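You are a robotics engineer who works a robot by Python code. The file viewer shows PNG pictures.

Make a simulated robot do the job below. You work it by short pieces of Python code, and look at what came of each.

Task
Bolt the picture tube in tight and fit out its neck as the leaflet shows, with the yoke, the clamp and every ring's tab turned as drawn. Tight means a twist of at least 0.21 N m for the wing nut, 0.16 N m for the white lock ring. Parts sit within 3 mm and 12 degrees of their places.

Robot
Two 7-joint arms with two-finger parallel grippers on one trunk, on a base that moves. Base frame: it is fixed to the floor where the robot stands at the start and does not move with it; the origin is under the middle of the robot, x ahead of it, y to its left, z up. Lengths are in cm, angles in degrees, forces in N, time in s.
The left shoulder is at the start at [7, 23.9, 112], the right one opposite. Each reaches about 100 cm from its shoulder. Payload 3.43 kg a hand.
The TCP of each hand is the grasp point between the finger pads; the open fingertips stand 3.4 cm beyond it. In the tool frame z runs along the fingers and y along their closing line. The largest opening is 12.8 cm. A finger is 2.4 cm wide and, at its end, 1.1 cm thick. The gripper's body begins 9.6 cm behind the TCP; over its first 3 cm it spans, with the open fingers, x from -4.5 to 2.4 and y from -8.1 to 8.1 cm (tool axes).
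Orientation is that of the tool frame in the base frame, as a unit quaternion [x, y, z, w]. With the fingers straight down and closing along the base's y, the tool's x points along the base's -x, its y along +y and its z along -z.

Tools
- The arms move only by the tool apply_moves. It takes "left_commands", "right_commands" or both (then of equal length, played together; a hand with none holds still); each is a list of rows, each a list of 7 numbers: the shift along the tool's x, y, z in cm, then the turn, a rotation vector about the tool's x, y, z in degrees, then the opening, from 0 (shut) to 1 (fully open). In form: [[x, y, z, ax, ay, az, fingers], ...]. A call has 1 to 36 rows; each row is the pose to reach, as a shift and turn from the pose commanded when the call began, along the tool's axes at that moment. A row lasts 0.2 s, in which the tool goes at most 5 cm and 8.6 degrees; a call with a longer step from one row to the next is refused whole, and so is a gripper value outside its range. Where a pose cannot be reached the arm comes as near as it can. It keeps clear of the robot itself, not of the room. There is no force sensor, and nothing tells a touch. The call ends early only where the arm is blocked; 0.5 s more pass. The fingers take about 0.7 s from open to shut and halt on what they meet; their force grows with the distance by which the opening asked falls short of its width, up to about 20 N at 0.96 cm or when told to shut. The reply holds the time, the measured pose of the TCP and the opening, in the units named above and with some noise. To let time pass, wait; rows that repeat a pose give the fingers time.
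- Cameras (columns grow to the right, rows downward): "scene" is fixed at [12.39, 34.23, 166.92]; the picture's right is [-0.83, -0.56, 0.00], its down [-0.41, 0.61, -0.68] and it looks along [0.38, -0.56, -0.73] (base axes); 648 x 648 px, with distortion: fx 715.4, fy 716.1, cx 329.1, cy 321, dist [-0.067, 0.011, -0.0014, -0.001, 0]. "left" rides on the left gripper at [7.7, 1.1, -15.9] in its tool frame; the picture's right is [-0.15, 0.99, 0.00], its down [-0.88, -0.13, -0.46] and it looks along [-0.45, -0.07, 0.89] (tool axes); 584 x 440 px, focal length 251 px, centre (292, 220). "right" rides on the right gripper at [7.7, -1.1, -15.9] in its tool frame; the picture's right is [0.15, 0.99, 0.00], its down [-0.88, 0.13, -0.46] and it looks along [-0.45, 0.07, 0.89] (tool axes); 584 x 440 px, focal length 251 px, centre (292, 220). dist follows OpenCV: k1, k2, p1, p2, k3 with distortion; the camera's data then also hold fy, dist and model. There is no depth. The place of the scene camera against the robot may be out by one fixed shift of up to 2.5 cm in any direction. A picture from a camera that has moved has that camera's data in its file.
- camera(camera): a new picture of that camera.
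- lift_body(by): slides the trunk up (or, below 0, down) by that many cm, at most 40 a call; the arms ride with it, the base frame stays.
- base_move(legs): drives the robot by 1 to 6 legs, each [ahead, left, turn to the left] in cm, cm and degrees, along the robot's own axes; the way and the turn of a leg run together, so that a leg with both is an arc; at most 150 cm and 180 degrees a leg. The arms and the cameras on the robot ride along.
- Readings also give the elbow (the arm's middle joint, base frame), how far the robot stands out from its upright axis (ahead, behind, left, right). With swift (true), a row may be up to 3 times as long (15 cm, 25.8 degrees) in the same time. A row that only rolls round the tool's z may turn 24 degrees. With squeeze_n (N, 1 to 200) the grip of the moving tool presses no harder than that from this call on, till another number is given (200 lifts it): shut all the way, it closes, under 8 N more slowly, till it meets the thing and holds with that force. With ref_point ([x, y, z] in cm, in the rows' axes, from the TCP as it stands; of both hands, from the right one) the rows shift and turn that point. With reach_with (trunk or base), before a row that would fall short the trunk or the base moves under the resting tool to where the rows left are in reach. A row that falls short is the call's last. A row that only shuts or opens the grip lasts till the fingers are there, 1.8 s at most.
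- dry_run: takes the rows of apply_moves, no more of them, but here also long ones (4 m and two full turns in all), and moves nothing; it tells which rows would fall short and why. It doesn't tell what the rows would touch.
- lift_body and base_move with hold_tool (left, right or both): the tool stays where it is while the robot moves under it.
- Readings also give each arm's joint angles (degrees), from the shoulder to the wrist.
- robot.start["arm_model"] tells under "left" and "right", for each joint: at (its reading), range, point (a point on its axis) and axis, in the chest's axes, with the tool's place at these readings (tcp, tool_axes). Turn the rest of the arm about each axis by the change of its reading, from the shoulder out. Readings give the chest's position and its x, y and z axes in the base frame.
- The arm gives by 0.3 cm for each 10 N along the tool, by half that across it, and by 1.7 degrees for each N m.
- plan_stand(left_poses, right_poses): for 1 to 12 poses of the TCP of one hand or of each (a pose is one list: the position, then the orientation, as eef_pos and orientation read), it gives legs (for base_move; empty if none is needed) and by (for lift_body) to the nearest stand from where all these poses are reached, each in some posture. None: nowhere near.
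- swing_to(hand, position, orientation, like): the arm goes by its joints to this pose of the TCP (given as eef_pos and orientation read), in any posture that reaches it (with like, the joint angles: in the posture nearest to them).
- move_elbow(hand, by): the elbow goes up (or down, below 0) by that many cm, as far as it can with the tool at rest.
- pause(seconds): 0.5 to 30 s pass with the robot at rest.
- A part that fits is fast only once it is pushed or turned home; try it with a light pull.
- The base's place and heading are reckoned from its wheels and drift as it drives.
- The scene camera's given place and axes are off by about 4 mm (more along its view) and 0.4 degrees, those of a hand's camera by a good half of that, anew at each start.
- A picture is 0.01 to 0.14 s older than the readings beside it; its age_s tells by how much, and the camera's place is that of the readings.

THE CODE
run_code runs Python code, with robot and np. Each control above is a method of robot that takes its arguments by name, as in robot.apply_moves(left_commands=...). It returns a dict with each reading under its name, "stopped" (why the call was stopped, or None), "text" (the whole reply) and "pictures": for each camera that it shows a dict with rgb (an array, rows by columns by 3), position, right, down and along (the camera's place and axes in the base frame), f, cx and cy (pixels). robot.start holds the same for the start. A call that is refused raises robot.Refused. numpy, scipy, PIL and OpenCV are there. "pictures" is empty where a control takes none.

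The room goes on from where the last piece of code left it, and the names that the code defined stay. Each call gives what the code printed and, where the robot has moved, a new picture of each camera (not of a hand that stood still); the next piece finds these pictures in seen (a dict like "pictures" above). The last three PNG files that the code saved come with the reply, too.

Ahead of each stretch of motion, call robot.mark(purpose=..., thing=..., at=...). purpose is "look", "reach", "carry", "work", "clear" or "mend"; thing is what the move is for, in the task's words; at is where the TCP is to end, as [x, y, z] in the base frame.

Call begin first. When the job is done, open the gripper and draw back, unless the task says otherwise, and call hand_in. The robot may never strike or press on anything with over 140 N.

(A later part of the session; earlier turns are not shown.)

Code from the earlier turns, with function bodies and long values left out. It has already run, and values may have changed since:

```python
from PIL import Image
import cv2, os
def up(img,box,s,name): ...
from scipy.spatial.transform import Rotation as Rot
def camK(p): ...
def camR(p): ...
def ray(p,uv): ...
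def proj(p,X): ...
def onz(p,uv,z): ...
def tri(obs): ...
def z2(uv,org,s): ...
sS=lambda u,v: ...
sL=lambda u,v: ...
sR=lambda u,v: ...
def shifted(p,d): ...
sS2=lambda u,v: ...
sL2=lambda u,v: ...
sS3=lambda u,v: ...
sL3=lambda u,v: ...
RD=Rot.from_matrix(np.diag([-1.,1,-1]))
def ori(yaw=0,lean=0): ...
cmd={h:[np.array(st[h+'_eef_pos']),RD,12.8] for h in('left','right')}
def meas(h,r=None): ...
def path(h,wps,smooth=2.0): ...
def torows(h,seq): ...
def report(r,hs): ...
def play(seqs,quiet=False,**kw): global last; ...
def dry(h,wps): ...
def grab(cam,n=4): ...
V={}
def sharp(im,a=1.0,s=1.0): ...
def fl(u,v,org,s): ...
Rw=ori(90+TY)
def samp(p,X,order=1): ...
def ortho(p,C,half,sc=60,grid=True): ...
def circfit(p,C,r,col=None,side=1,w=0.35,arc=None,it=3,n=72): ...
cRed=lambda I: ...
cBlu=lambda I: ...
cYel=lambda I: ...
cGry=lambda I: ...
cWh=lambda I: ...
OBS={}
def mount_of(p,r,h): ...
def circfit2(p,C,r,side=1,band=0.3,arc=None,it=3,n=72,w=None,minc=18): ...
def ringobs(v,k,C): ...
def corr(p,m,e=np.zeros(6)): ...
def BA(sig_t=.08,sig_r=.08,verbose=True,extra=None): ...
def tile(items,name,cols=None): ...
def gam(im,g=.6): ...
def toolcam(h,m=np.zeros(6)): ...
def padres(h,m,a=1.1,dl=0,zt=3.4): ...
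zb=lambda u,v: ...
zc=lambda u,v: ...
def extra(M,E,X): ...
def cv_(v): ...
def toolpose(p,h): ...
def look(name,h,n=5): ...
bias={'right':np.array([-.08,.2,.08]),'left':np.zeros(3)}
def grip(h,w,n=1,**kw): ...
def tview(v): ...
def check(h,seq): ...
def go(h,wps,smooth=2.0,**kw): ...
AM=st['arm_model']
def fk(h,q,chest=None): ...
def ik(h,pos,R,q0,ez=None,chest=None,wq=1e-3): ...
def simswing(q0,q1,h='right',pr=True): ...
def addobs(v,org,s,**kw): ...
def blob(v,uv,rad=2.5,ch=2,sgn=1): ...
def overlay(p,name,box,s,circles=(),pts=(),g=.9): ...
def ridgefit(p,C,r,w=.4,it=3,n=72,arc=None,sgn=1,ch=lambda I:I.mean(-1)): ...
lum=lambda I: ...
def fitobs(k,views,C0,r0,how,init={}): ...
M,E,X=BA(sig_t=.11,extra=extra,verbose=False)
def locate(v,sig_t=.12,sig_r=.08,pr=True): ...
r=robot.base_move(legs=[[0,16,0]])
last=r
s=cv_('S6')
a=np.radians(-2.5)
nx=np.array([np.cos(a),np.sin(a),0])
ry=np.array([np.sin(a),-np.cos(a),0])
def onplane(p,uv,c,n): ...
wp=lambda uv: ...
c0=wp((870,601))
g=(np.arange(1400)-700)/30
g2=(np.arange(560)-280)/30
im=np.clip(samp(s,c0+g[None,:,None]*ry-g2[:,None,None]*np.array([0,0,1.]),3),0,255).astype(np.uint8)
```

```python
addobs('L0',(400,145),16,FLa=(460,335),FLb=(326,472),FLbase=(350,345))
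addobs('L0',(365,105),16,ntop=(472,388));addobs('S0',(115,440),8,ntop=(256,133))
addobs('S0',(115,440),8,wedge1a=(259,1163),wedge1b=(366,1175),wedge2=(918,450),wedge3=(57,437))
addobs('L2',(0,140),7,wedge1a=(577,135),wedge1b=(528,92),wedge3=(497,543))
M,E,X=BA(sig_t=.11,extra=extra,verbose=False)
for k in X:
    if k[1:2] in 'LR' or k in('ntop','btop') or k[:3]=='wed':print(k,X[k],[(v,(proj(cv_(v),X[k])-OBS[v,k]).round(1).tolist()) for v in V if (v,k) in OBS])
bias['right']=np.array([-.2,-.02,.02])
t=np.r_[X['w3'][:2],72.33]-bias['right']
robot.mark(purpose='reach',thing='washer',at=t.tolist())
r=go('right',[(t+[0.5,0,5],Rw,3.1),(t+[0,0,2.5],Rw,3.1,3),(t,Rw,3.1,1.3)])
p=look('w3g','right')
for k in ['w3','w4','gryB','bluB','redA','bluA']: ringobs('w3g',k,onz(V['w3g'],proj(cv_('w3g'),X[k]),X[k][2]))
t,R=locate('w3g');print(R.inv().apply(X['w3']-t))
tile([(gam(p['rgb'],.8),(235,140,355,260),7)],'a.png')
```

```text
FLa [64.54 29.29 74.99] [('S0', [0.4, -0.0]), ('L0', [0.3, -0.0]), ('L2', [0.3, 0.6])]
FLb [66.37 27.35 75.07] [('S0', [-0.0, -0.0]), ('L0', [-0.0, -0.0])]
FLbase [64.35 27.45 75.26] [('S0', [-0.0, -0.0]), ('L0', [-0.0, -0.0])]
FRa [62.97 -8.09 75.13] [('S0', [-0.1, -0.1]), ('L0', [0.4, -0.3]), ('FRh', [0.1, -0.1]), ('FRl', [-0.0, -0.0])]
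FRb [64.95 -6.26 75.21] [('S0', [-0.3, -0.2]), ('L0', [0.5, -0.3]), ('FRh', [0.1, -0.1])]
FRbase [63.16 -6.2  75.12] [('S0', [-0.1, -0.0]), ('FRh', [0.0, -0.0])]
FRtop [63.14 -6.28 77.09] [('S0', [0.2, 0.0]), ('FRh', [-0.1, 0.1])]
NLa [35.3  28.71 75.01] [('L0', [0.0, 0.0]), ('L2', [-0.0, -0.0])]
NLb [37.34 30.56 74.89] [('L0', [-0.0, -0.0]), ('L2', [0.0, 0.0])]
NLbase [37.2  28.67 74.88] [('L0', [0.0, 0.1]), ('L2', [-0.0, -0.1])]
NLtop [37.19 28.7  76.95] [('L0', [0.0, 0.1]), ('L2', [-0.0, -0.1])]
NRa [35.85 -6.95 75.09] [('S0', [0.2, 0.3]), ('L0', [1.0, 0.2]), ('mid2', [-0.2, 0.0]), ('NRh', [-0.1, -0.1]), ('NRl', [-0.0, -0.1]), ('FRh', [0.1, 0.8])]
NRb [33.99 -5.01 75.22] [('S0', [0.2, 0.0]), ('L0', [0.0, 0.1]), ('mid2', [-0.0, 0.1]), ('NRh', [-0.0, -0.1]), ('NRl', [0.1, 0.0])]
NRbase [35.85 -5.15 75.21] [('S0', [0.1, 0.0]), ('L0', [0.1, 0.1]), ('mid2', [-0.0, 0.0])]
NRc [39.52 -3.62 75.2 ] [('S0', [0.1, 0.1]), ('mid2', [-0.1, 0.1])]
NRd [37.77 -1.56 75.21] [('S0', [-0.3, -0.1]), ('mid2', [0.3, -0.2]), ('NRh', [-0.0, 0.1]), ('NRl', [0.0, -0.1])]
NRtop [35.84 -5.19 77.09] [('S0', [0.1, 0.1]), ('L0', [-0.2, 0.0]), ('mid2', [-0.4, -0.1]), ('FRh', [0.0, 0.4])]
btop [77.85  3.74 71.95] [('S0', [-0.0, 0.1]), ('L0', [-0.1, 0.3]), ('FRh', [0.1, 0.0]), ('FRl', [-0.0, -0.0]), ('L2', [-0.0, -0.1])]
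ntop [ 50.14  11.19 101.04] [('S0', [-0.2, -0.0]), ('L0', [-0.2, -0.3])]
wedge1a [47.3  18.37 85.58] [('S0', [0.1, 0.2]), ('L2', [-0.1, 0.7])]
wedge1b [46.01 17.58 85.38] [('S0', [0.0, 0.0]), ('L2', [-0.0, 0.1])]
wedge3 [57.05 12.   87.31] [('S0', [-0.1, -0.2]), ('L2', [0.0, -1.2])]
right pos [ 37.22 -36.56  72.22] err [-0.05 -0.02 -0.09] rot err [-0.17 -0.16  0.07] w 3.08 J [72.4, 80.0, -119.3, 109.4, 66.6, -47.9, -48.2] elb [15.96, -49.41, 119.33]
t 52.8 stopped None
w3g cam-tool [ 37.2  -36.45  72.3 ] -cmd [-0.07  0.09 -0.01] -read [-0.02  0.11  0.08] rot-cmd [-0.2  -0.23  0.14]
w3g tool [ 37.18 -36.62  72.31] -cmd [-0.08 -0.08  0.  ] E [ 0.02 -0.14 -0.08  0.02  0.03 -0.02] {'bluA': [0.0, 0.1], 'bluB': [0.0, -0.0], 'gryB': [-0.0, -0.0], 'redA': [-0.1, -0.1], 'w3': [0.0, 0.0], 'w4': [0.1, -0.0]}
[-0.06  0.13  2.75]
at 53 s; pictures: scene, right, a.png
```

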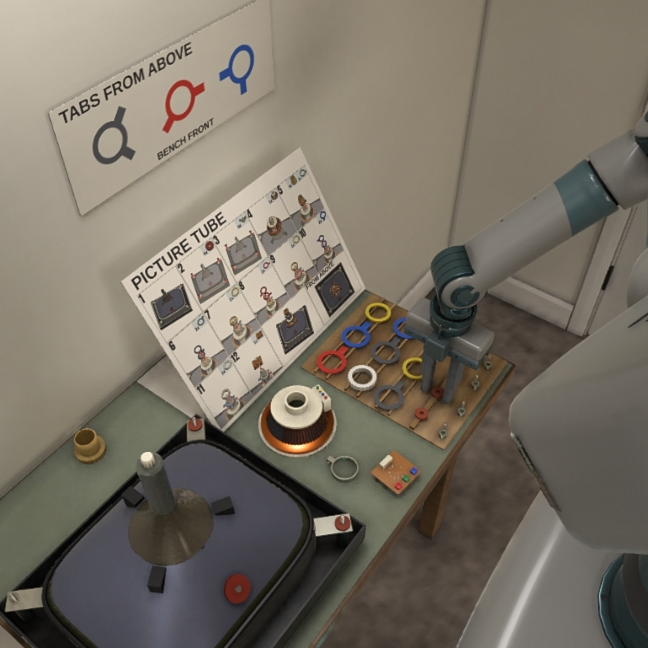

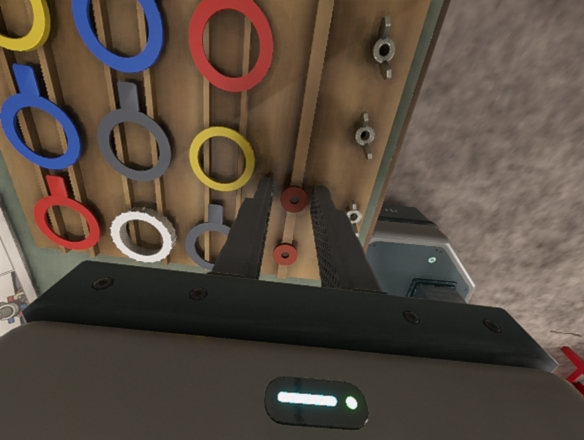

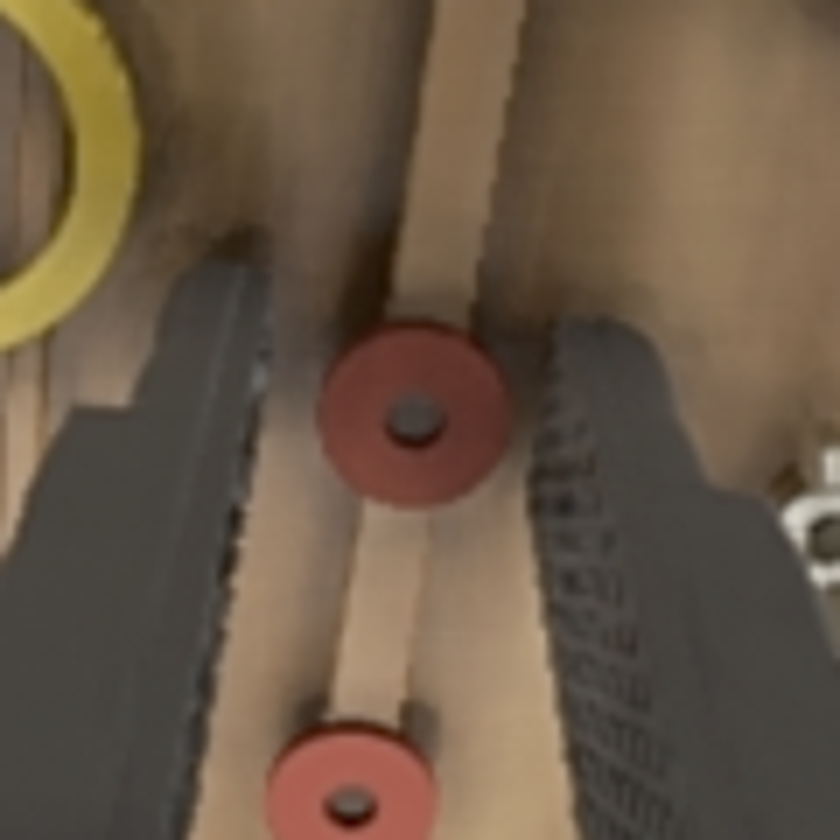

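```python
def fkfast(h,q,c):
    m=AM[h];R=np.eye(3);t=np.zeros(3);pts=[];axs=[]
    for i in range(7):
        p=np.array(m['point'][i]);a=np.array(m['axis'][i]);a=a/np.linalg.norm(a)
        pts.append(R@p+t);axs.append(R@a)
        Ri=cv2.Rodrigues(a*np.radians(q[i]-m['at'][i]))[0];t=R@(p-Ri@p)+t;R=R@Ri
    return R@np.array(m['tcp'])+t+c,R@np.array(m['tool_axes']).T,np.array(pts)+c,np.array(axs)
def simpath(h,seq,q=None,c=None):
    q=np.array(last[h+'_joint angles'] if q is None else q,float);c=np.array(last['chest position']) if c is None else np.array(c);out=[];rg=np.array(AM[h]['range'],float)
    for p_,Q,w in seq:
        for it in range(6):
            p,R,pts,ax=fkfast(h,q,c)
            J=np.r_[np.cross(ax,p-pts).T/100,ax.T];e=np.r_[(p_-p)/100,(Q*Rot.from_matrix(R).inv()).as_rotvec()]
            dq=np.degrees(J.T@np.linalg.solve(J@J.T+1e-5*np.eye(6),e));q=np.clip(q+dq*(.5 if it<2 else 1),rg[:,0],rg[:,1])
        out.append((q.copy(),pts,p,R))
    return out
NK=np.array([50.15,11.2,101.0])
def clear(o,top=101.0):
    q,pts,p,R=o;ss=np.linspace(0,1,25)[:,None];nk=NK+np.c_[np.zeros((12,2)),np.linspace(top-101,-15,12)]
    d=lambda A:np.linalg.norm(A[:,None]-nk[None],axis=2).min()-1.5
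    body=p+np.array([[x,y,z] for x in(-4.5,0,2.5) for y in np.linspace(-8.1,8.1,7) for z in(-9.6,-13)]+[[10.5,y,z] for y in(-3.5,1.5) for z in(-14.5,-20)]+[[x,y,z] for x in(-1.2,1.2) for y in(-3,3) for z in(3.4,0,-4)])@R.T
    return np.array([d(pts[1]+ss*(pts[3]-pts[1]))-7,d(pts[3]+ss*(pts[5]-pts[3]))-5.5,d(body)])
# test on the last move
sv=cmd['right'];cmd['right']=[np.array([49.95,-38.75,92]),ori(95),3.1]
print(simpath('right',path('right',[sv[:2]]),q=[92.6,78.9,-106.2,102.8,87.3,-76.4,-70.8])[-1][0],last['right_joint angles']);cmd['right']=sv
FL=np.array([64.45,27.55,77.05]);zW=2.75
g=cmd['right'][0];t=FL+[0,0,zW+4.6]-bias['right']
wps=[(g+[0,0,3],Rw,0,1.5),((45,-26,86),Rw,0),((62,-2,92),Rw,0),((65,14,93),Rw,0),(t+[0,-1,5],Rw,0),(t,Rw,0,3)]
seq=path('right',wps+[(t-[0,0,5.7],Rw,0,2)])
for o in simpath('right',seq)[6::2]:print(o[2].round(0),o[0].round(0),'elb',o[1][3].round(0),clear(o).round(1))
```

```text
[  71.93   79.48 -119.    108.45   67.68  -47.82  -48.99] [72.4, 80.0, -119.3, 109.4, 66.6, -47.9, -48.2]
[ 45. -26.  85.] [  85.   73. -111.  119.   76.  -69.  -38.] elb [ 22. -48. 122.] [44.  31.5 31.5]
[ 49. -20.  88.] [  87.   63. -108.  117.   79.  -72.  -31.] elb [ 29. -44. 122.] [43.5 25.5 24.9]
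[ 54. -13.  89.] [  88.   52. -106.  112.   82.  -74.  -27.] elb [ 36. -40. 122.] [41.6 20.3 18. ]
[59. -6. 91.] [  89.   42. -104.  104.   86.  -76.  -25.] elb [ 41. -34. 123.] [38.5 16.8 11.3]
[62.  1. 92.] [  89.   31. -102.   95.   89.  -77.  -24.] elb [ 45. -27. 123.] [34.4 14.8  5.6]
[64.  9. 93.] [  89.   21. -101.   88.   90.  -78.  -21.] elb [ 48. -20. 123.] [29.3 13.7  4.7]
[65. 17. 92.] [  88.   11. -101.   79.   91.  -79.  -19.] elb [ 50. -12. 122.] [23.2 12.7  6. ]
[65. 25. 90.] [  85.    1. -101.   69.   90.  -78.  -19.] elb [ 50.  -5. 120.] [16.6 10.2 11.4]
[65. 27. 85.] [  81.   -4. -103.   61.   88.  -75.  -21.] elb [ 49.  -1. 117.] [11.9  6.6 12.3]
[65. 28. 81.] [  78.   -6. -104.   57.   87.  -73.  -23.] elb [ 48.  -0. 114.] [ 9.2  3.4 12.4]
[65. 28. 79.] [  76.   -7. -105.   55.   86.  -71.  -24.] elb [ 48.   0. 113.] [ 8.   1.9 12.4]
at 53 s; pictures: none, as the robot has not moved
```

```python
r=grip('right',0)
robot.mark(purpose='carry',thing='washer',at=(FL+[0,0,1.7]).tolist())
r=go('right',wps)
r=robot.move_elbow(hand='right',by=7);last=r;report(r,['right'])
p=look('FLh','right')
tile([(gam(p['rgb'],.9),(245,120,345,230),10)],'a.png')
```

```text
right pos [ 37.38 -36.55  72.36] err [ 0.11 -0.01  0.05] rot err [-0.08 -0.08  0.07] w 2.11 J [72.4, 79.9, -119.3, 109.3, 66.8, -48.0, -48.3] elb [15.96, -49.41, 119.33]
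t 53.4 stopped None
right pos [64.4  27.5  84.29] err [-0.25 -0.07 -0.09] rot err [-0.08 -0.08  0.07] w 2.11 J [80.7, -3.8, -102.0, 62.9, 86.4, -75.6, -19.4] elb [49.03, -1.78, 116.9]
t 59.4 stopped None
right pos [64.35 27.48 84.34] err [-0.3  -0.09 -0.04] rot err [-0.08 -0.08  0.07] w 2.11 J [92.3, -8.5, -124.3, 63.3, 109.2, -60.5, -21.5] elb [48.92, 1.33, 123.83]
t 60.8 stopped None
FLh cam-tool [64.2  27.49 84.37] -cmd [-0.45 -0.08 -0.01] -read [-0.15  0.01  0.03] rot-cmd [-0.15 -0.17  0.1 ]
at 61 s; pictures: scene, right, a.png
```

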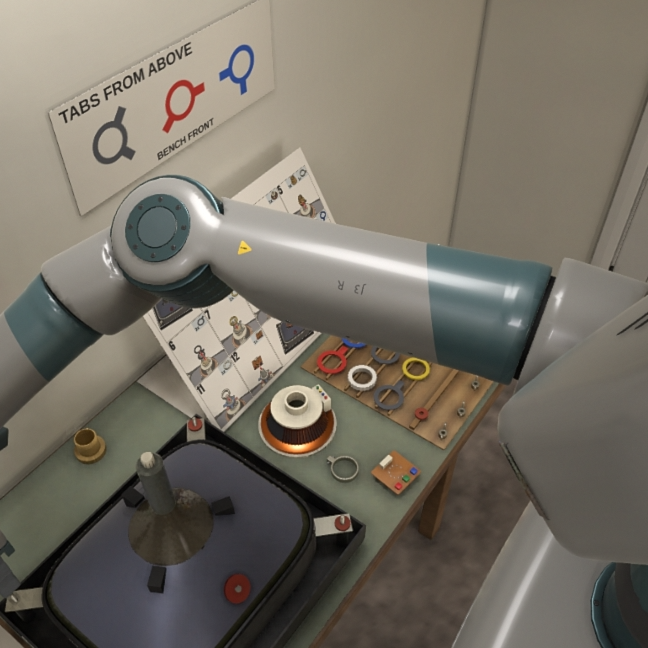

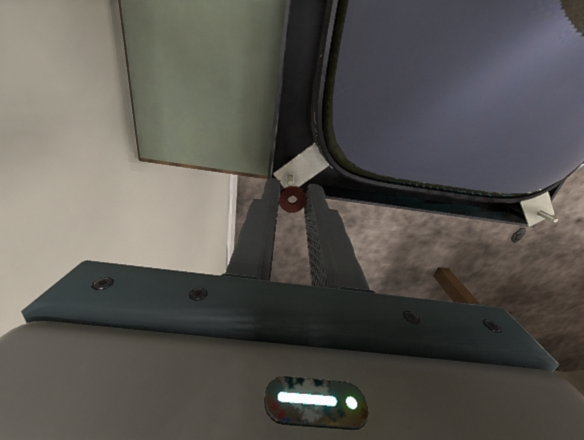

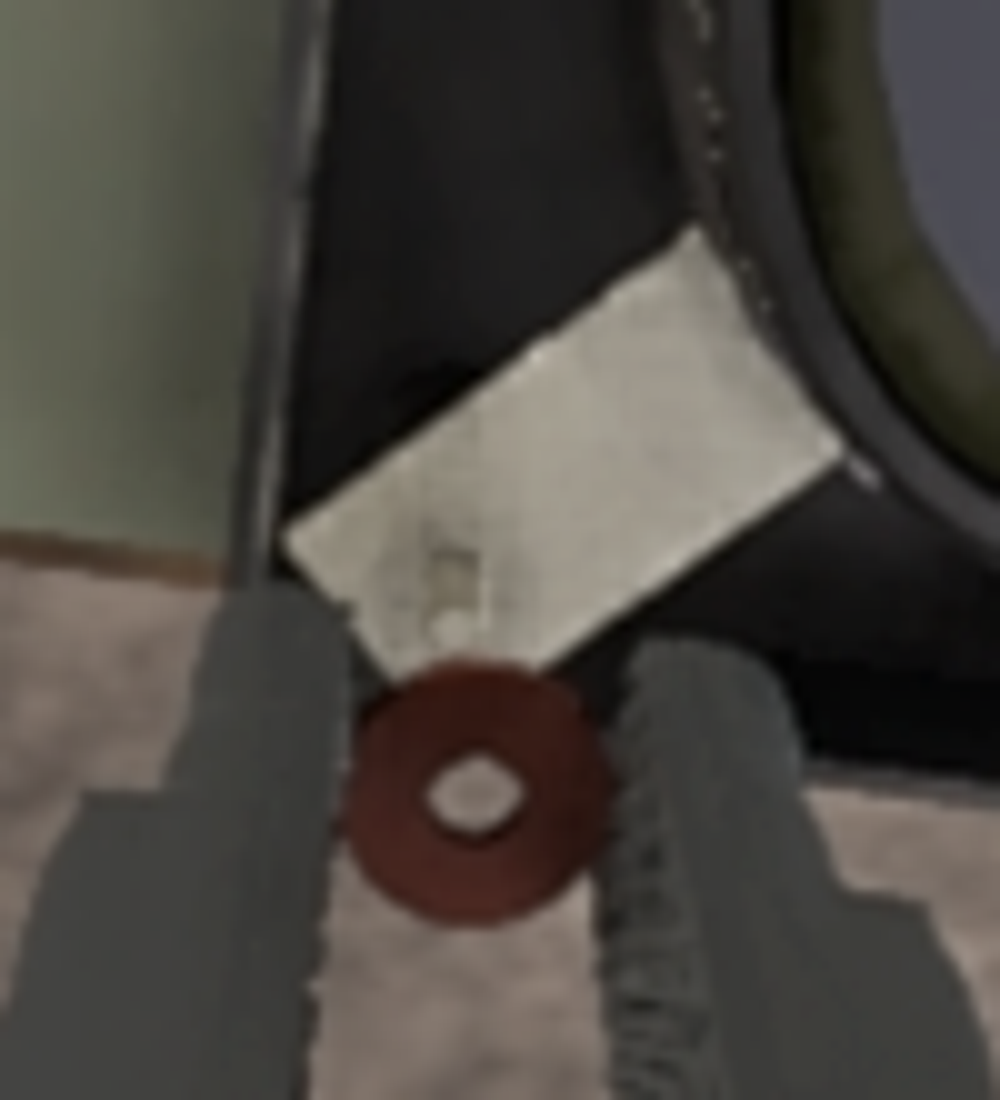

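```python
addobs('FLh',(245,120),10,FLb=(279,538),FLtop=(452,632),FLbase=(452,573),FLc=(698,225),FLd=(846,451))
addobs('L2',(158,190),14,FLd=(214,142),FLc=(133,258))
extra0=extra
def extra(M,E,X):
    o=[extra0(M,E,X)]
    for c in('FR','FL','NL'):
        o.append([(X[c+'top'][2]-X['NRtop'][2])/.04,(X[c+'base'][2]-X['NRbase'][2])/.04,(X[c+'b'][2]-X['NRb'][2])/.04,(X[c+'a'][2]-X['NRb'][2])/.04])
    for c in('NR','FR','FL','NL'): o.append((X[c+'top']-X[c+'base'])[:2]/.03)
    return np.concatenate(o)
M,E,X=BA(sig_t=.11,extra=extra,verbose=False)
for k in X:
    if k[1:2] in 'LR':print(k,X[k],[(v,(proj(cv_(v),X[k])-OBS[v,k]).round(1).tolist()) for v in V if (v,k) in OBS and k[1]=='L'])
t,R=toolpose(cv_('FLh'),'right');print(t,t-cmd['right'][0])
c,r_,e,o=circfit2(tview('FLh'),[0,0,zW],1.1,arc=[(-60,60),(120,240)]);print(c,r_,e,o)
W=t+R.apply(c);d=np.r_[X['FLtop'][:2]-W[:2],X['FLtop'][2]+.5-W[2]];print(d)
tile([(V['FLh']['rgb'],(510,180,570,235),14)],'b.png')
g=cmd['right'][0]+d
r=go('right',[(g,None,0,1.5)],smooth=1)
p=look('FLl','right')
tile([(gam(p['rgb'],.8),(260,145,340,230),13)],'a.png')
```

```text
FLa [64.45 29.4  75.14] [('S0', [0.3, -0.1]), ('L0', [0.6, -0.2]), ('L2', [0.4, 0.6])]
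FLb [66.28 27.43 75.15] [('S0', [0.2, -0.1]), ('L0', [0.0, -0.3]), ('FLh', [-0.2, 0.1])]
FLbase [64.47 27.58 75.13] [('S0', [-0.6, -0.0]), ('L0', [-0.3, 0.3]), ('FLh', [0.2, -0.1])]
FLc [62.51 23.92 75.21] [('L2', [0.0, 0.0]), ('FLh', [0.0, -0.0])]
FLd [60.69 25.97 74.99] [('L2', [0.0, 0.0]), ('FLh', [0.0, -0.0])]
FLtop [64.48 27.56 77.1 ] [('S0', [0.1, 0.8]), ('FLh', [-0.1, -0.0])]
FRa [62.98 -8.03 75.14] []
FRb [64.96 -6.19 75.16] []
FRbase [63.15 -6.15 75.13] []
FRtop [63.15 -6.19 77.07] []
NLa [35.28 28.76 75.16] [('L0', [-0.0, 0.0]), ('L2', [0.0, -0.1])]
NLb [37.33 30.6  75.13] [('L0', [0.2, -0.0]), ('L2', [-0.2, 0.1])]
NLbase [37.18 28.73 75.11] [('L0', [0.3, 0.0]), ('L2', [-0.2, -0.1])]
NLtop [37.17 28.74 77.08] [('L0', [-0.1, 0.2]), ('L2', [0.0, -0.0])]
NRa [35.83 -6.9  75.06] []
NRb [33.97 -4.96 75.15] []
NRbase [35.83 -5.11 75.13] []
NRc [39.5  -3.57 75.16] []
NRd [37.75 -1.51 75.17] []
NRtop [35.82 -5.13 77.07] []
[64.26 27.37 84.36] [-0.39 -0.2  -0.02]
[-0.02 -0.    2.75] 1.1299786851251583 0.018472389556843494 1.0
[ 0.2   0.18 -4.01]
right pos [64.75 27.69 80.28] err [-0.1  -0.06 -0.09] rot err [-0.08 -0.08  0.07] w 2.11 J [86.2, -9.5, -123.0, 57.7, 105.0, -60.7, -23.2] elb [48.78, 1.93, 119.93]
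t 62.0 stopped None
FLl cam-tool [64.61 27.74 80.19] -cmd [-0.24 -0.01 -0.18] -read [-0.14  0.05 -0.09] rot-cmd [-0.21 -0.16  0.1 ]
at 62 s; pictures: scene, right, b.png, a.png
```

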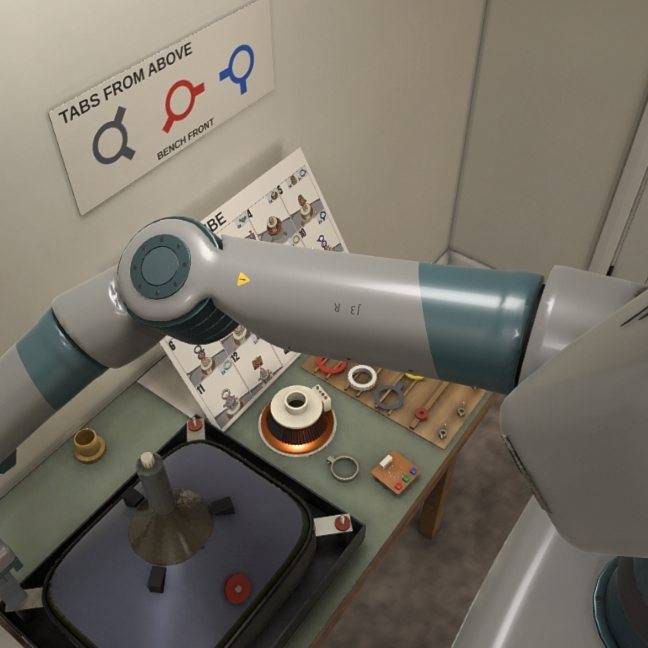

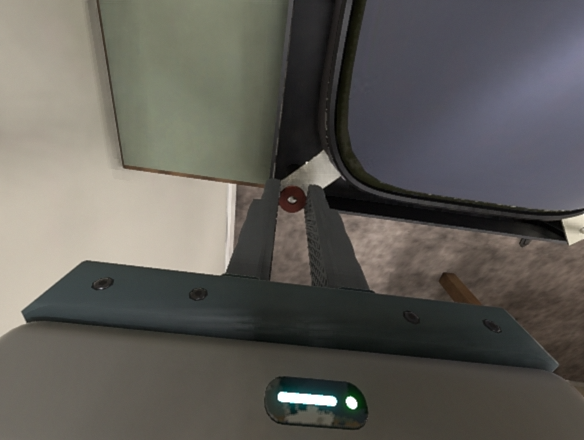

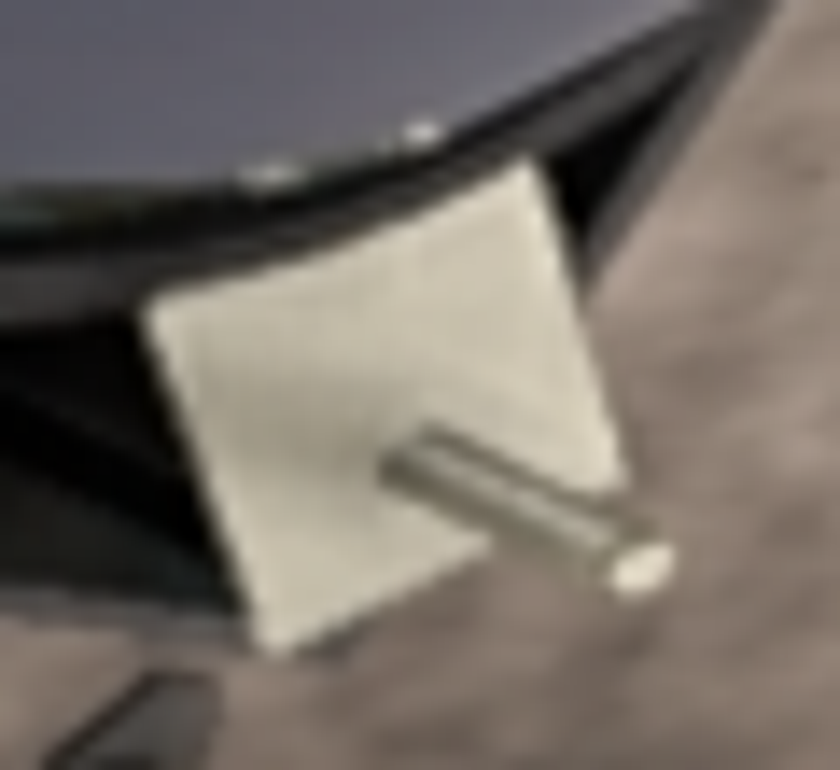

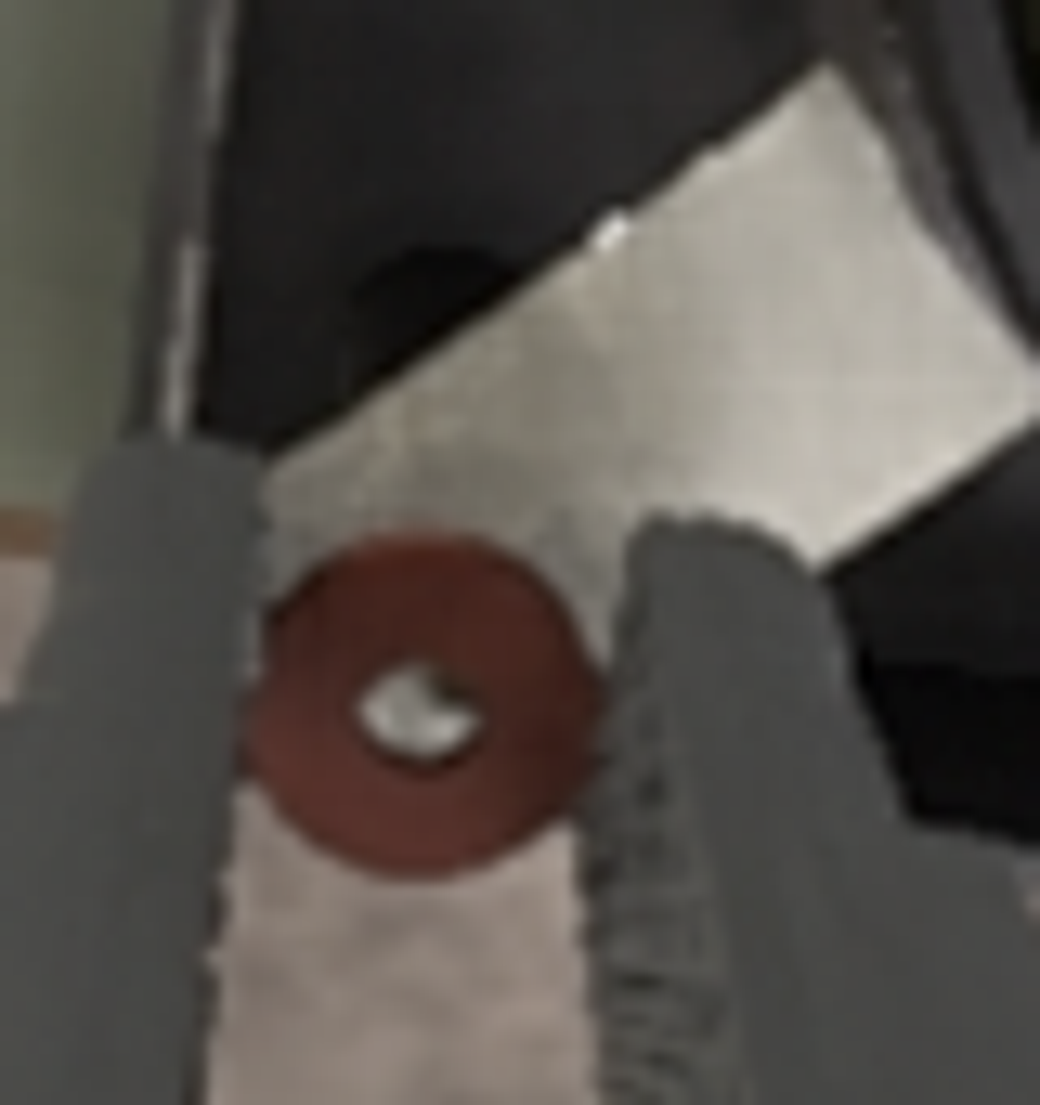

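```python
addobs('FLh',(510,180),14,NLtop=(640,568),NLbase=(412,455),NLb=(268,668))
addobs('FLl',(260,145),13,FLc=(829,58))
t,R=locate('FLl')
c,r_,e,o=circfit2(tview('FLl'),[0,0,zW],1.1,arc=[(-60,60),(120,240)]);W=t+R.apply(c);print(c,W,X['FLtop'],X['FLtop']-W)
overlay(cv_('FLl'),'a.png',(270,175,315,220),22,[(X['FLtop'],.24,'lime'),(W+[0,0,.17],.38,'cyan'),(W-[0,0,.17],.38,'yellow')],g=.6);
```

```text
FLl tool [64.62 27.59 80.15] -cmd [-0.24 -0.16 -0.23] E [ 0.01 -0.15 -0.03  0.02  0.   -0.  ] {'FLc': [0.0, -0.0]}
[-0.03 -0.02  2.75] [64.64 27.61 77.4 ] [64.48 27.56 77.1 ] [-0.16 -0.04 -0.29]
at 62 s; pictures: a.png
```

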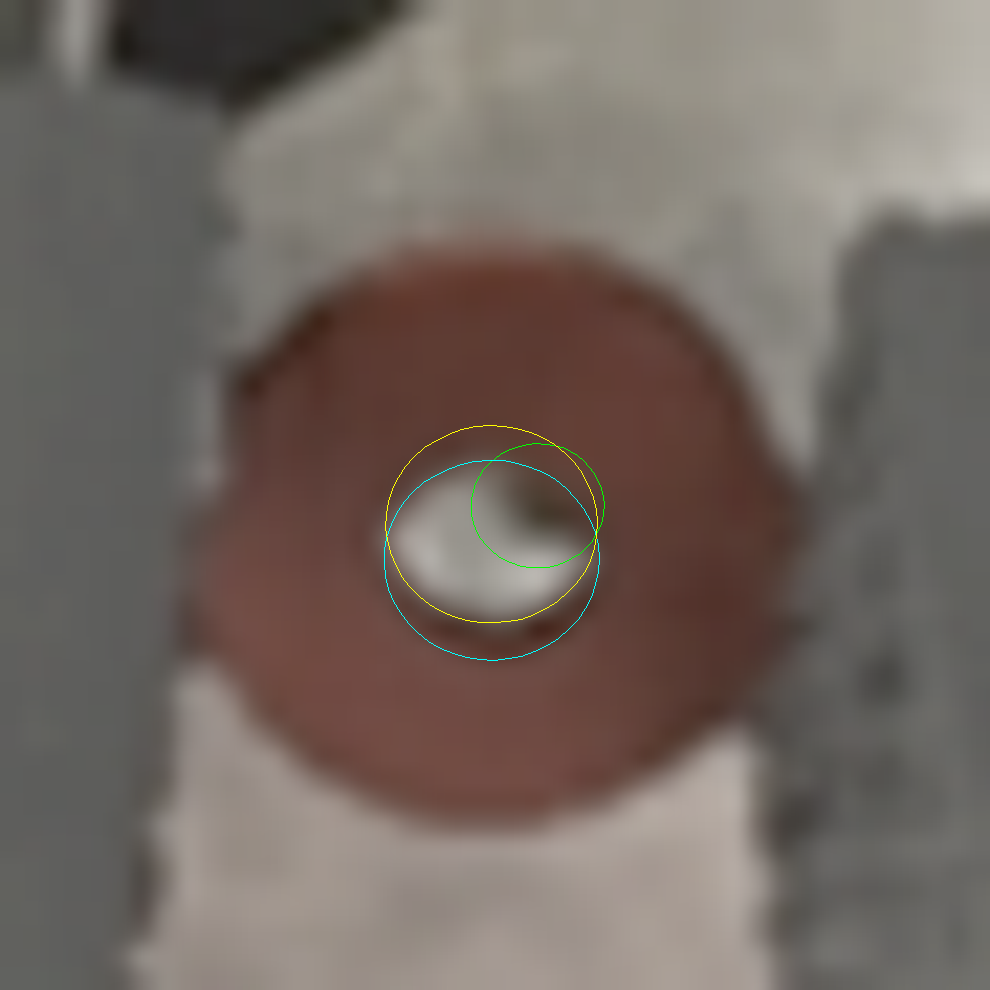

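```python
g=cmd['right'][0]+[-.18,-.07,0]
r=go('right',[(g,None,0,.1),(g+[0,0,-.1],None,0,.1),(g+[0,0,-1.5],None,0,.45)],smooth=1)
p=look('FLd','right')
c,r_,e,o=circfit2(tview('FLd'),[0,0,zW],1.1,arc=[(-60,60),(120,240)]);print(c,r_,e)
tile([(gam(p['rgb'],.7),(262,165,322,230),12)],'a.png')
```

```text
right pos [64.74 27.64 78.78] err [ 0.07 -0.04 -0.09] rot err [-0.24 -0.08  0.07] w 2.11 J [83.5, -8.8, -119.9, 56.9, 100.7, -62.2, -22.8] elb [48.51, 1.67, 117.76]
t 64.1 stopped None
FLd cam-tool [64.44 27.6  78.85] -cmd [-0.23 -0.08 -0.03] -read [-0.3  -0.04  0.07] rot-cmd [-0.2  -0.17  0.06]
[-0.04  0.    2.75] 1.1410192360765525 0.023848938085985427
at 64 s; pictures: scene, right, a.png
```

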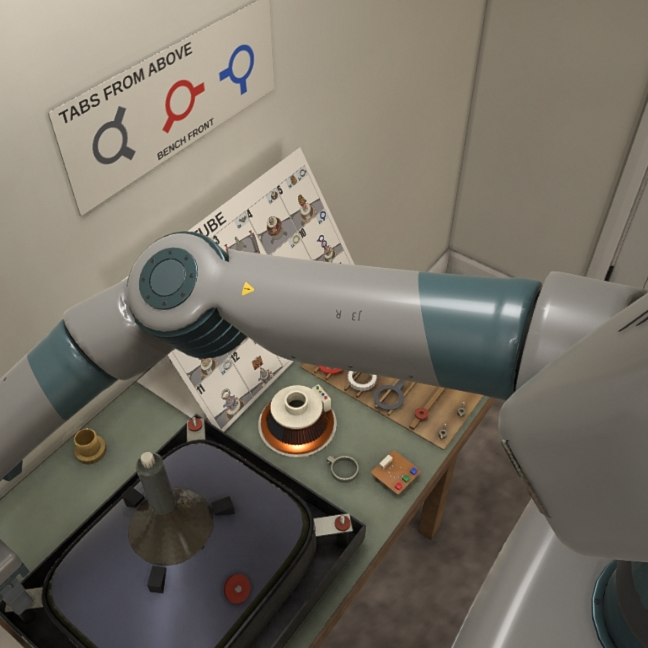

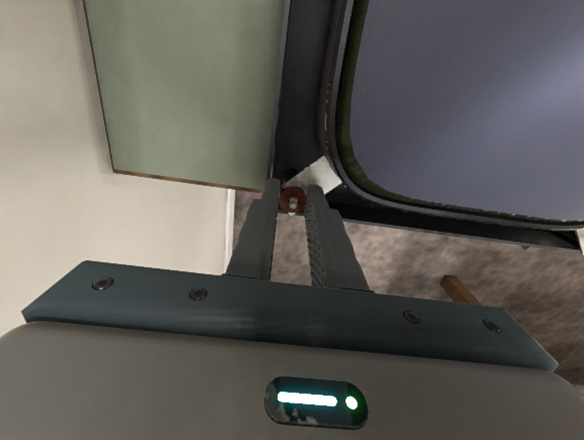

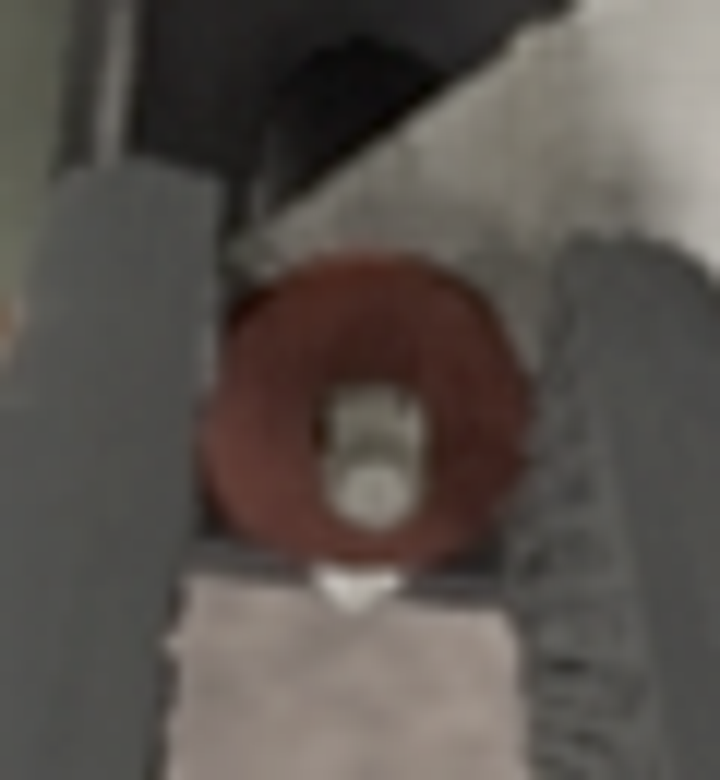

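```python
CMDSTUD={'FL':cmd['right'][0].copy()}
def plan(wps,top=101.0,smooth=2.0,pr=False):
    seq=path('right',wps,smooth);o=simpath('right',seq);c=np.array([clear(x,top) for x in o]);q=np.array([x[0] for x in o])
    print('rows',len(seq),'min clearance upper/fore/hand',c.min(0).round(1),'Jmin',q.min(0).round(0),'Jmax',q.max(0).round(0),'end',q[-1].round(0),o[-1][1][3].round(0))
    return c.min()
g=cmd['right'][0]
bias['right']=np.array([-.12,-.08,0])
t=np.r_[X['w4'][:2],72.33]-bias['right']
wps=[(g+[0,0,3],Rw,3.1,2),(g+[0,-1,10],Rw,3.1),((65,14,93),Rw),((61,-2,92),Rw),((42,-26,84),Rw),(t+[0,0,5],Rw),(t+[0,0,2.5],Rw,3.1,3),(t,Rw,3.1,1.3)]
assert plan(wps)>2
robot.mark(purpose='clear',thing='washer',at=(g+[0,0,5]).tolist())
grip('right',3.1,quiet=True)
robot.mark(purpose='reach',thing='washer',at=t.tolist())
r=go('right',wps)
p=look('w4g','right');s=look('S7','scene')
for k in ['w4','gryB','gryA','yelA','redB']: ringobs('w4g',k,onz(V['w4g'],proj(cv_('w4g'),X[k]),X[k][2]))
t,R=locate('w4g');print(R.inv().apply(X['w4']-t))
tile([(gam(p['rgb'],.8),(235,140,355,260),7),(s['rgb'],(0,575,60,625),14)],'a.png')
```

```text
rows 25 min clearance upper/fore/hand [10.9  5.   3.8] Jmin [  83.   -9. -145.   57.   62.  -66.  -36.] Jmax [ 105.   75. -117.  123.  104.  -42.  -20.] end [  91.   71. -144.  114.   62.  -42.  -32.] [ 23. -47. 122.]
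right pos [ 37.33 -31.3   72.1 ] err [-0.05 -0.12 -0.23] rot err [-0.16  0.    0.07] w 3.12 J [72.6, 75.8, -120.8, 114.5, 60.7, -50.2, -36.7] elb [19.17, -48.43, 118.65]
t 70.9 stopped None
w4g cam-tool [ 37.17 -31.19  72.11] -cmd [-0.21 -0.01 -0.22] -read [-0.16  0.11  0.01] rot-cmd [-0.23  0.02  0.03]
w4g tool [ 37.27 -31.33  72.18] -cmd [-0.11 -0.16 -0.15] E [-0.08 -0.1  -0.12  0.03 -0.02 -0.1 ] {'gryA': [0.2, -0.1], 'gryB': [-0.1, 0.0], 'redB': [-0.1, 0.0], 'w4': [0.1, -0.3], 'yelA': [-0.1, 0.1]}
[-0.09  0.02  2.68]
at 71 s; pictures: scene, right, a.png
```

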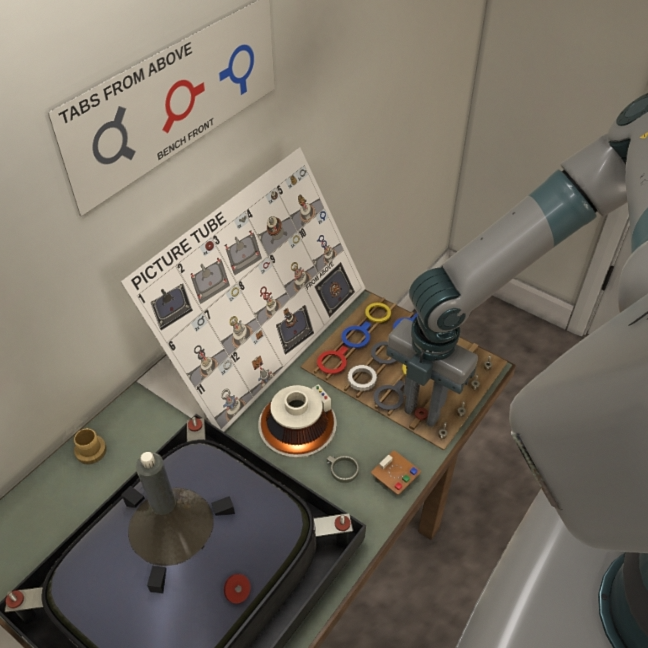

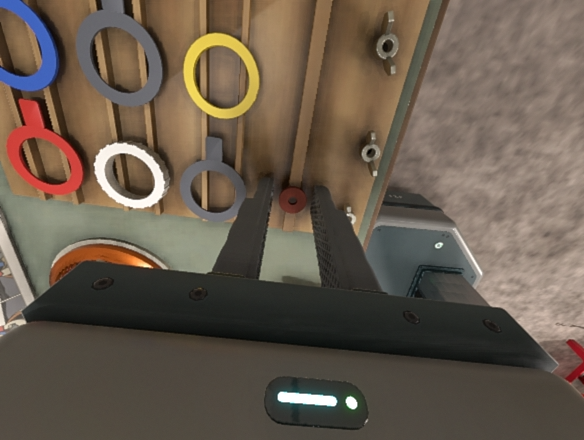

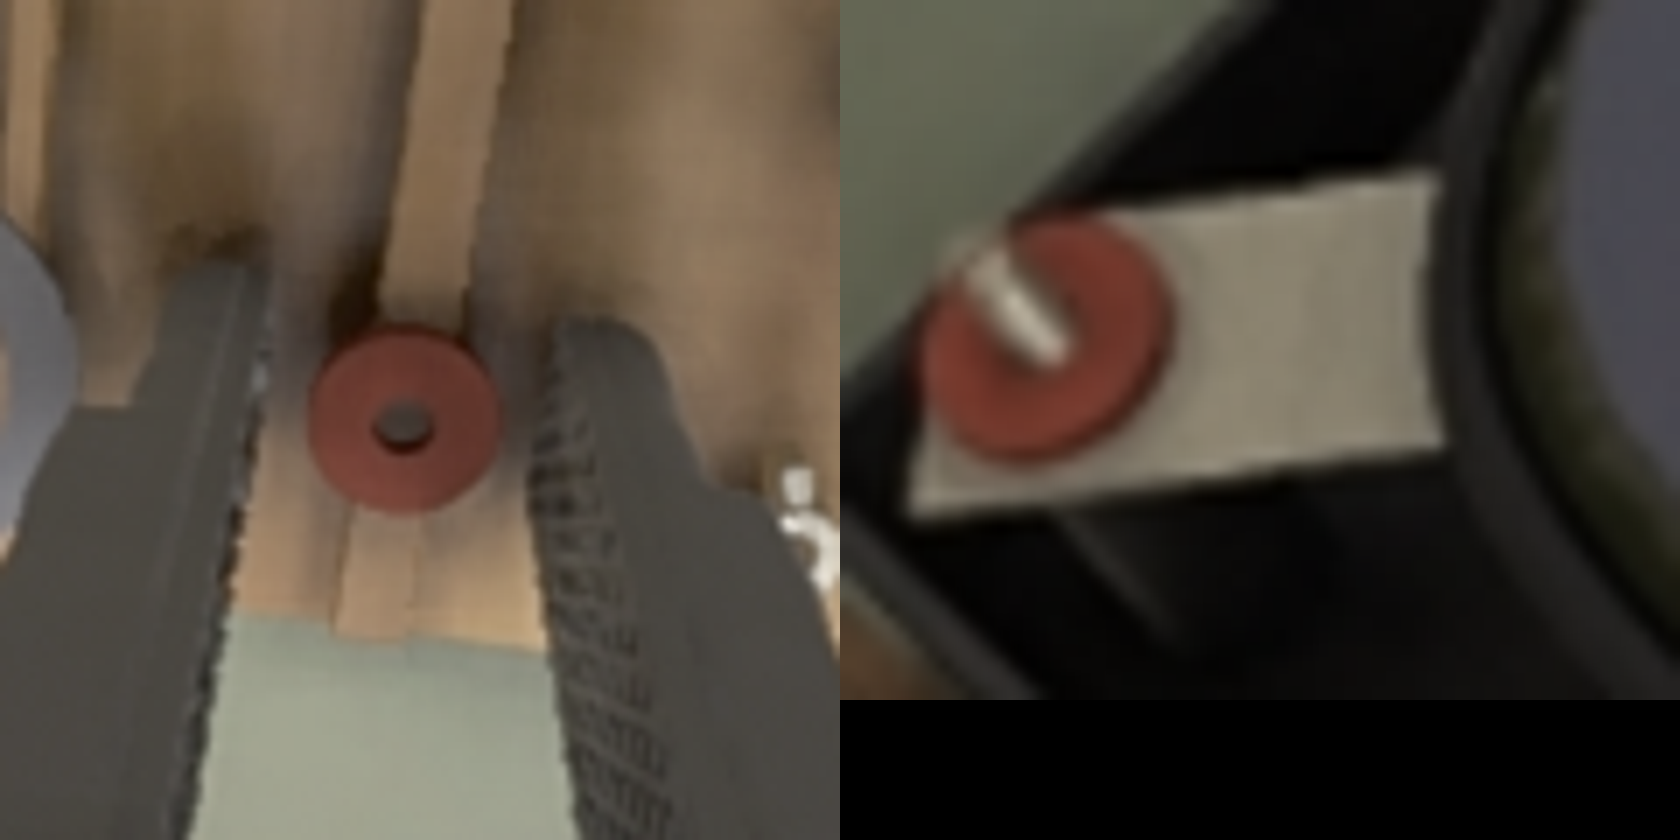

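```python
zW=2.68
M,E,X=BA(sig_t=.11,extra=extra,verbose=False);print(X['NLtop'])
g=cmd['right'][0];bias['right']=np.array([-.15,-.12,-.05]);t=X['NLtop']+[0,0,zW+4.6]-bias['right']
wps=[(g+[0,0,3],Rw,0,1.5),((39,-22,84),ori(80),0),((40,-6,90),ori(60),0),((37,11,92),ori(45),0),(t+[0,-2,4],ori(45),0),(t,ori(45),0,3)]
assert plan(wps)>2
check('right',path('right',wps))
r=grip('right',0)
robot.mark(purpose='carry',thing='washer',at=(X['NLtop']+[0,0,1.7]).tolist())
r=go('right',wps)
p=look('NLh','right')
tile([(gam(p['rgb'],.9),(240,120,350,230),10)],'a.png')
```

```text
[37.17 28.73 77.06]
rows 21 min clearance upper/fore/hand [10.   4.8  2.7] Jmin [  73.   -2. -121.  109.   62.  -86.  -38.] Jmax [  84.   77. -100.  138.   76.  -50.   71.] end [  75.   -2. -103.  109.   72.  -84.   69.] [ 48.  -3. 113.]
right pos [ 37.3  -31.27  72.08] err [-0.08 -0.09 -0.25] rot err [-0.16  0.    0.07] w 2.12 J [72.6, 75.8, -120.7, 114.5, 60.7, -50.2, -36.7] elb [19.06, -48.55, 118.45]
t 71.4 stopped None
right pos [37.14 28.91 84.24] err [-0.18  0.06 -0.15] rot err [-0.26  0.02  0.03] w 2.07 J [75.6, -2.5, -103.3, 109.9, 71.9, -83.6, 70.1] elb [48.09, -2.68, 112.71]
t 76.8 stopped None
NLh cam-tool [37.09 28.94 84.26] -cmd [-0.23  0.09 -0.12] -read [-0.05  0.03  0.02] rot-cmd [-0.23 -0.07  0.02]
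at 77 s; pictures: scene, right, a.png
```

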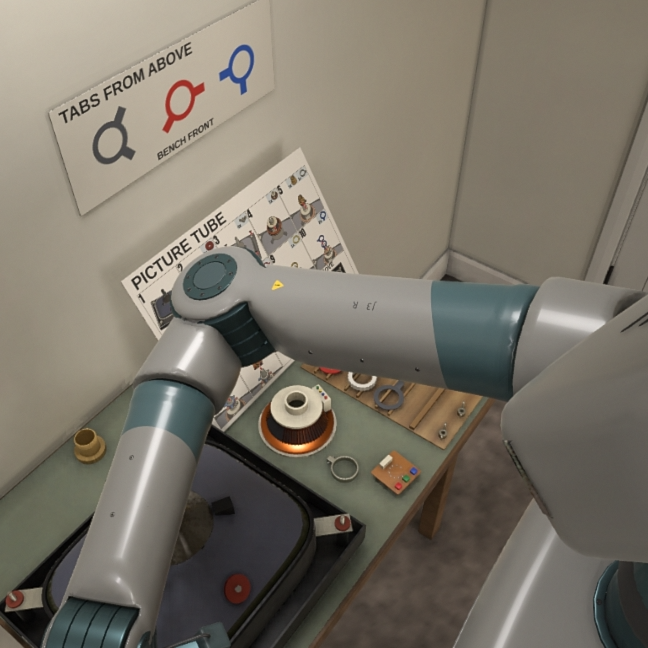

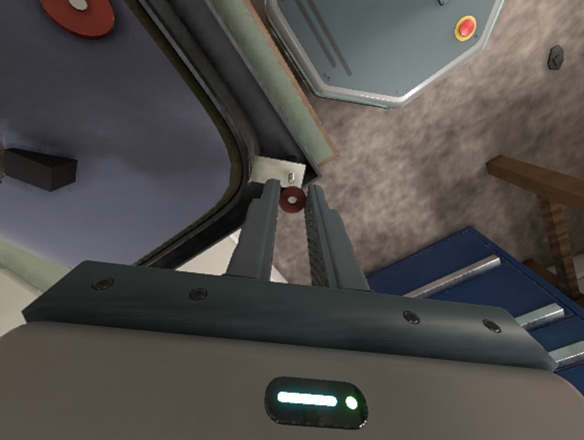

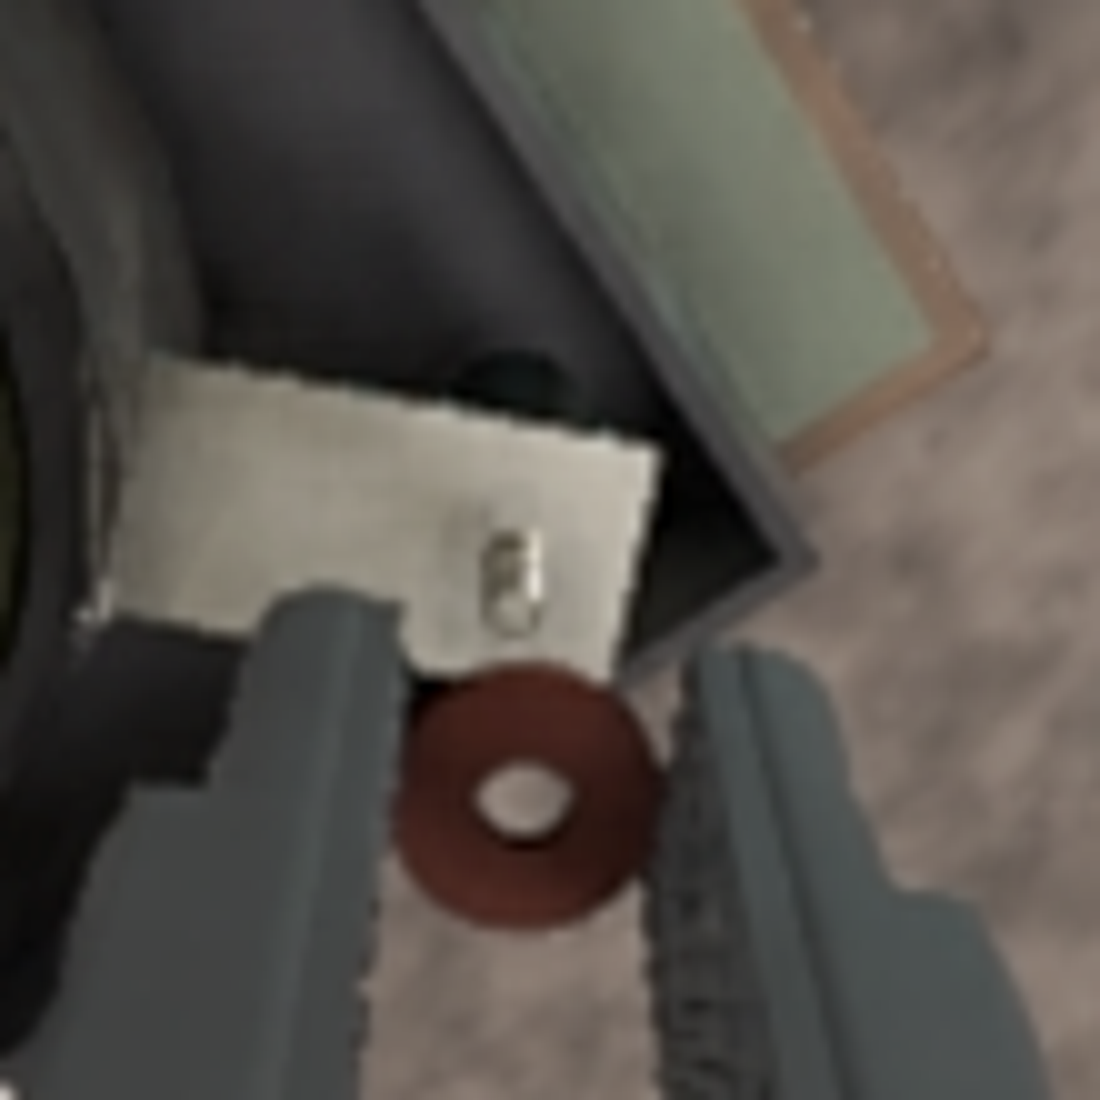

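```python
addobs('NLh',(240,120),10,NLa=(664,444),NLtop=(512,610),NLbase=(512,551))
M,E,X=BA(sig_t=.11,extra=extra,verbose=False)
for k in X:
    if k[:2]=='NL':print(k,X[k],[(v,(proj(cv_(v),X[k])-OBS[v,k]).round(1).tolist()) for v in V if (v,k) in OBS])
t,R=toolpose(cv_('NLh'),'right');print(t,t-cmd['right'][0])
c,r_,e,o=circfit2(tview('NLh'),[0,0,zW],1.1,arc=[(-60,60),(120,240)]);print(c,r_,e,o)
W=t+R.apply(c);d=np.r_[X['NLtop'][:2]-W[:2],X['NLtop'][2]+.55-W[2]];print(d)
def clear(o,top=101.0):
    q,pts,p,R=o;ss=np.linspace(0,1,25)[:,None];nk=NK+np.c_[np.zeros((12,2)),np.linspace(top-101,-15,12)]
    d=lambda A:np.linalg.norm(A[:,None]-nk[None],axis=2).min()-1.5
    body=p+np.array([[x,y,z] for x in(-4.5,0,2.5) for y in np.linspace(-8.1,8.1,7) for z in(-9.6,-13)]+[[10.5,y,z] for y in(-3.5,1.5) for z in(-14.5,-20)]+[[x,y,z] for x in(-1.2,1.2) for y in(-3,3) for z in(3.4,0,-4)])@R.T
    return np.array([min(d(pts[1]+ss*(pts[3]-pts[1]))-6.5,d(pts[3]+ss*(pts[4]-pts[3]))-6),d(pts[4]+ss*(pts[5]-pts[4]))-4.5,d(body)])
plan([(cmd['right'][0]+d-[0,0,1.6],)])
o=simpath('right',[cmd['right']])[0];s=cv_('S7');print(proj(s,o[1][3:6]))
```

```text
NLa [35.29 28.77 75.17] [('L0', [-0.1, 0.2]), ('L2', [-0.0, 0.0]), ('NLh', [0.1, -0.0])]
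NLb [37.32 30.62 75.16] [('L0', [0.2, -0.1]), ('L2', [-0.3, 0.1]), ('FLh', [-0.1, -0.0])]
NLbase [37.17 28.75 75.13] [('L0', [0.2, -0.0]), ('L2', [-0.3, -0.2]), ('FLh', [-0.1, 0.1]), ('NLh', [-0.1, -0.0])]
NLtop [37.16 28.76 77.05] [('L0', [-0.2, 0.2]), ('L2', [0.1, -0.1]), ('FLh', [0.1, 0.1]), ('NLh', [-0.1, 0.0])]
[37.07 28.88 84.27] [-0.24  0.03 -0.12]
[-0.03 -0.03  2.68] 1.131479535677722 0.011451909196779297 1.0
[ 0.04 -0.12 -3.99]
rows 4 min clearance upper/fore/hand [ 0.1  1.2 11.9] Jmin [  71.   -2. -107.  106.   67.  -83.   68.] Jmax [  75.   -2. -104.  109.   71.  -80.   69.] end [  71.   -2. -107.  106.   67.  -80.   68.] [ 47.  -3. 110.]
[[233.1  304.47]
 [176.19 395.84]
 [ 95.45 646.07]]
at 77 s; pictures: none, as the robot has not moved
```

```python
r=robot.move_elbow(hand='right',by=9);last=r;report(r,['right'])
g=cmd['right'][0]+d
r=go('right',[(g,None,0,1.5)],smooth=1)
print(clear(simpath('right',[cmd['right']])[0]))
p=look('NLl','right')
tile([(gam(p['rgb'],.8),(240,145,330,230),12)],'a.png')
```

```text
right pos [37.19 28.87 84.24] err [-0.13  0.02 -0.15] rot err [-0.21 -0.09  0.03] w 2.07 J [88.6, -6.9, -115.5, 109.9, 79.2, -67.0, 74.4] elb [49.45, 0.19, 121.57]
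t 77.9 stopped None
right pos [37.36 28.79 80.17] err [ 0.    0.06 -0.23] rot err [-0.12 -0.3   0.03] w 2.07 J [84.7, -7.2, -118.5, 107.3, 75.2, -65.5, 74.2] elb [48.84, 0.53, 118.59]
t 79.5 stopped None
[ 5.45  6.09 11.87]
NLl cam-tool [37.22 28.73 80.18] -cmd [-0.14 -0.   -0.22] -read [-0.14 -0.06  0.01] rot-cmd [-0.11 -0.16  0.11]
at 79 s; pictures: scene, right, a.png
```

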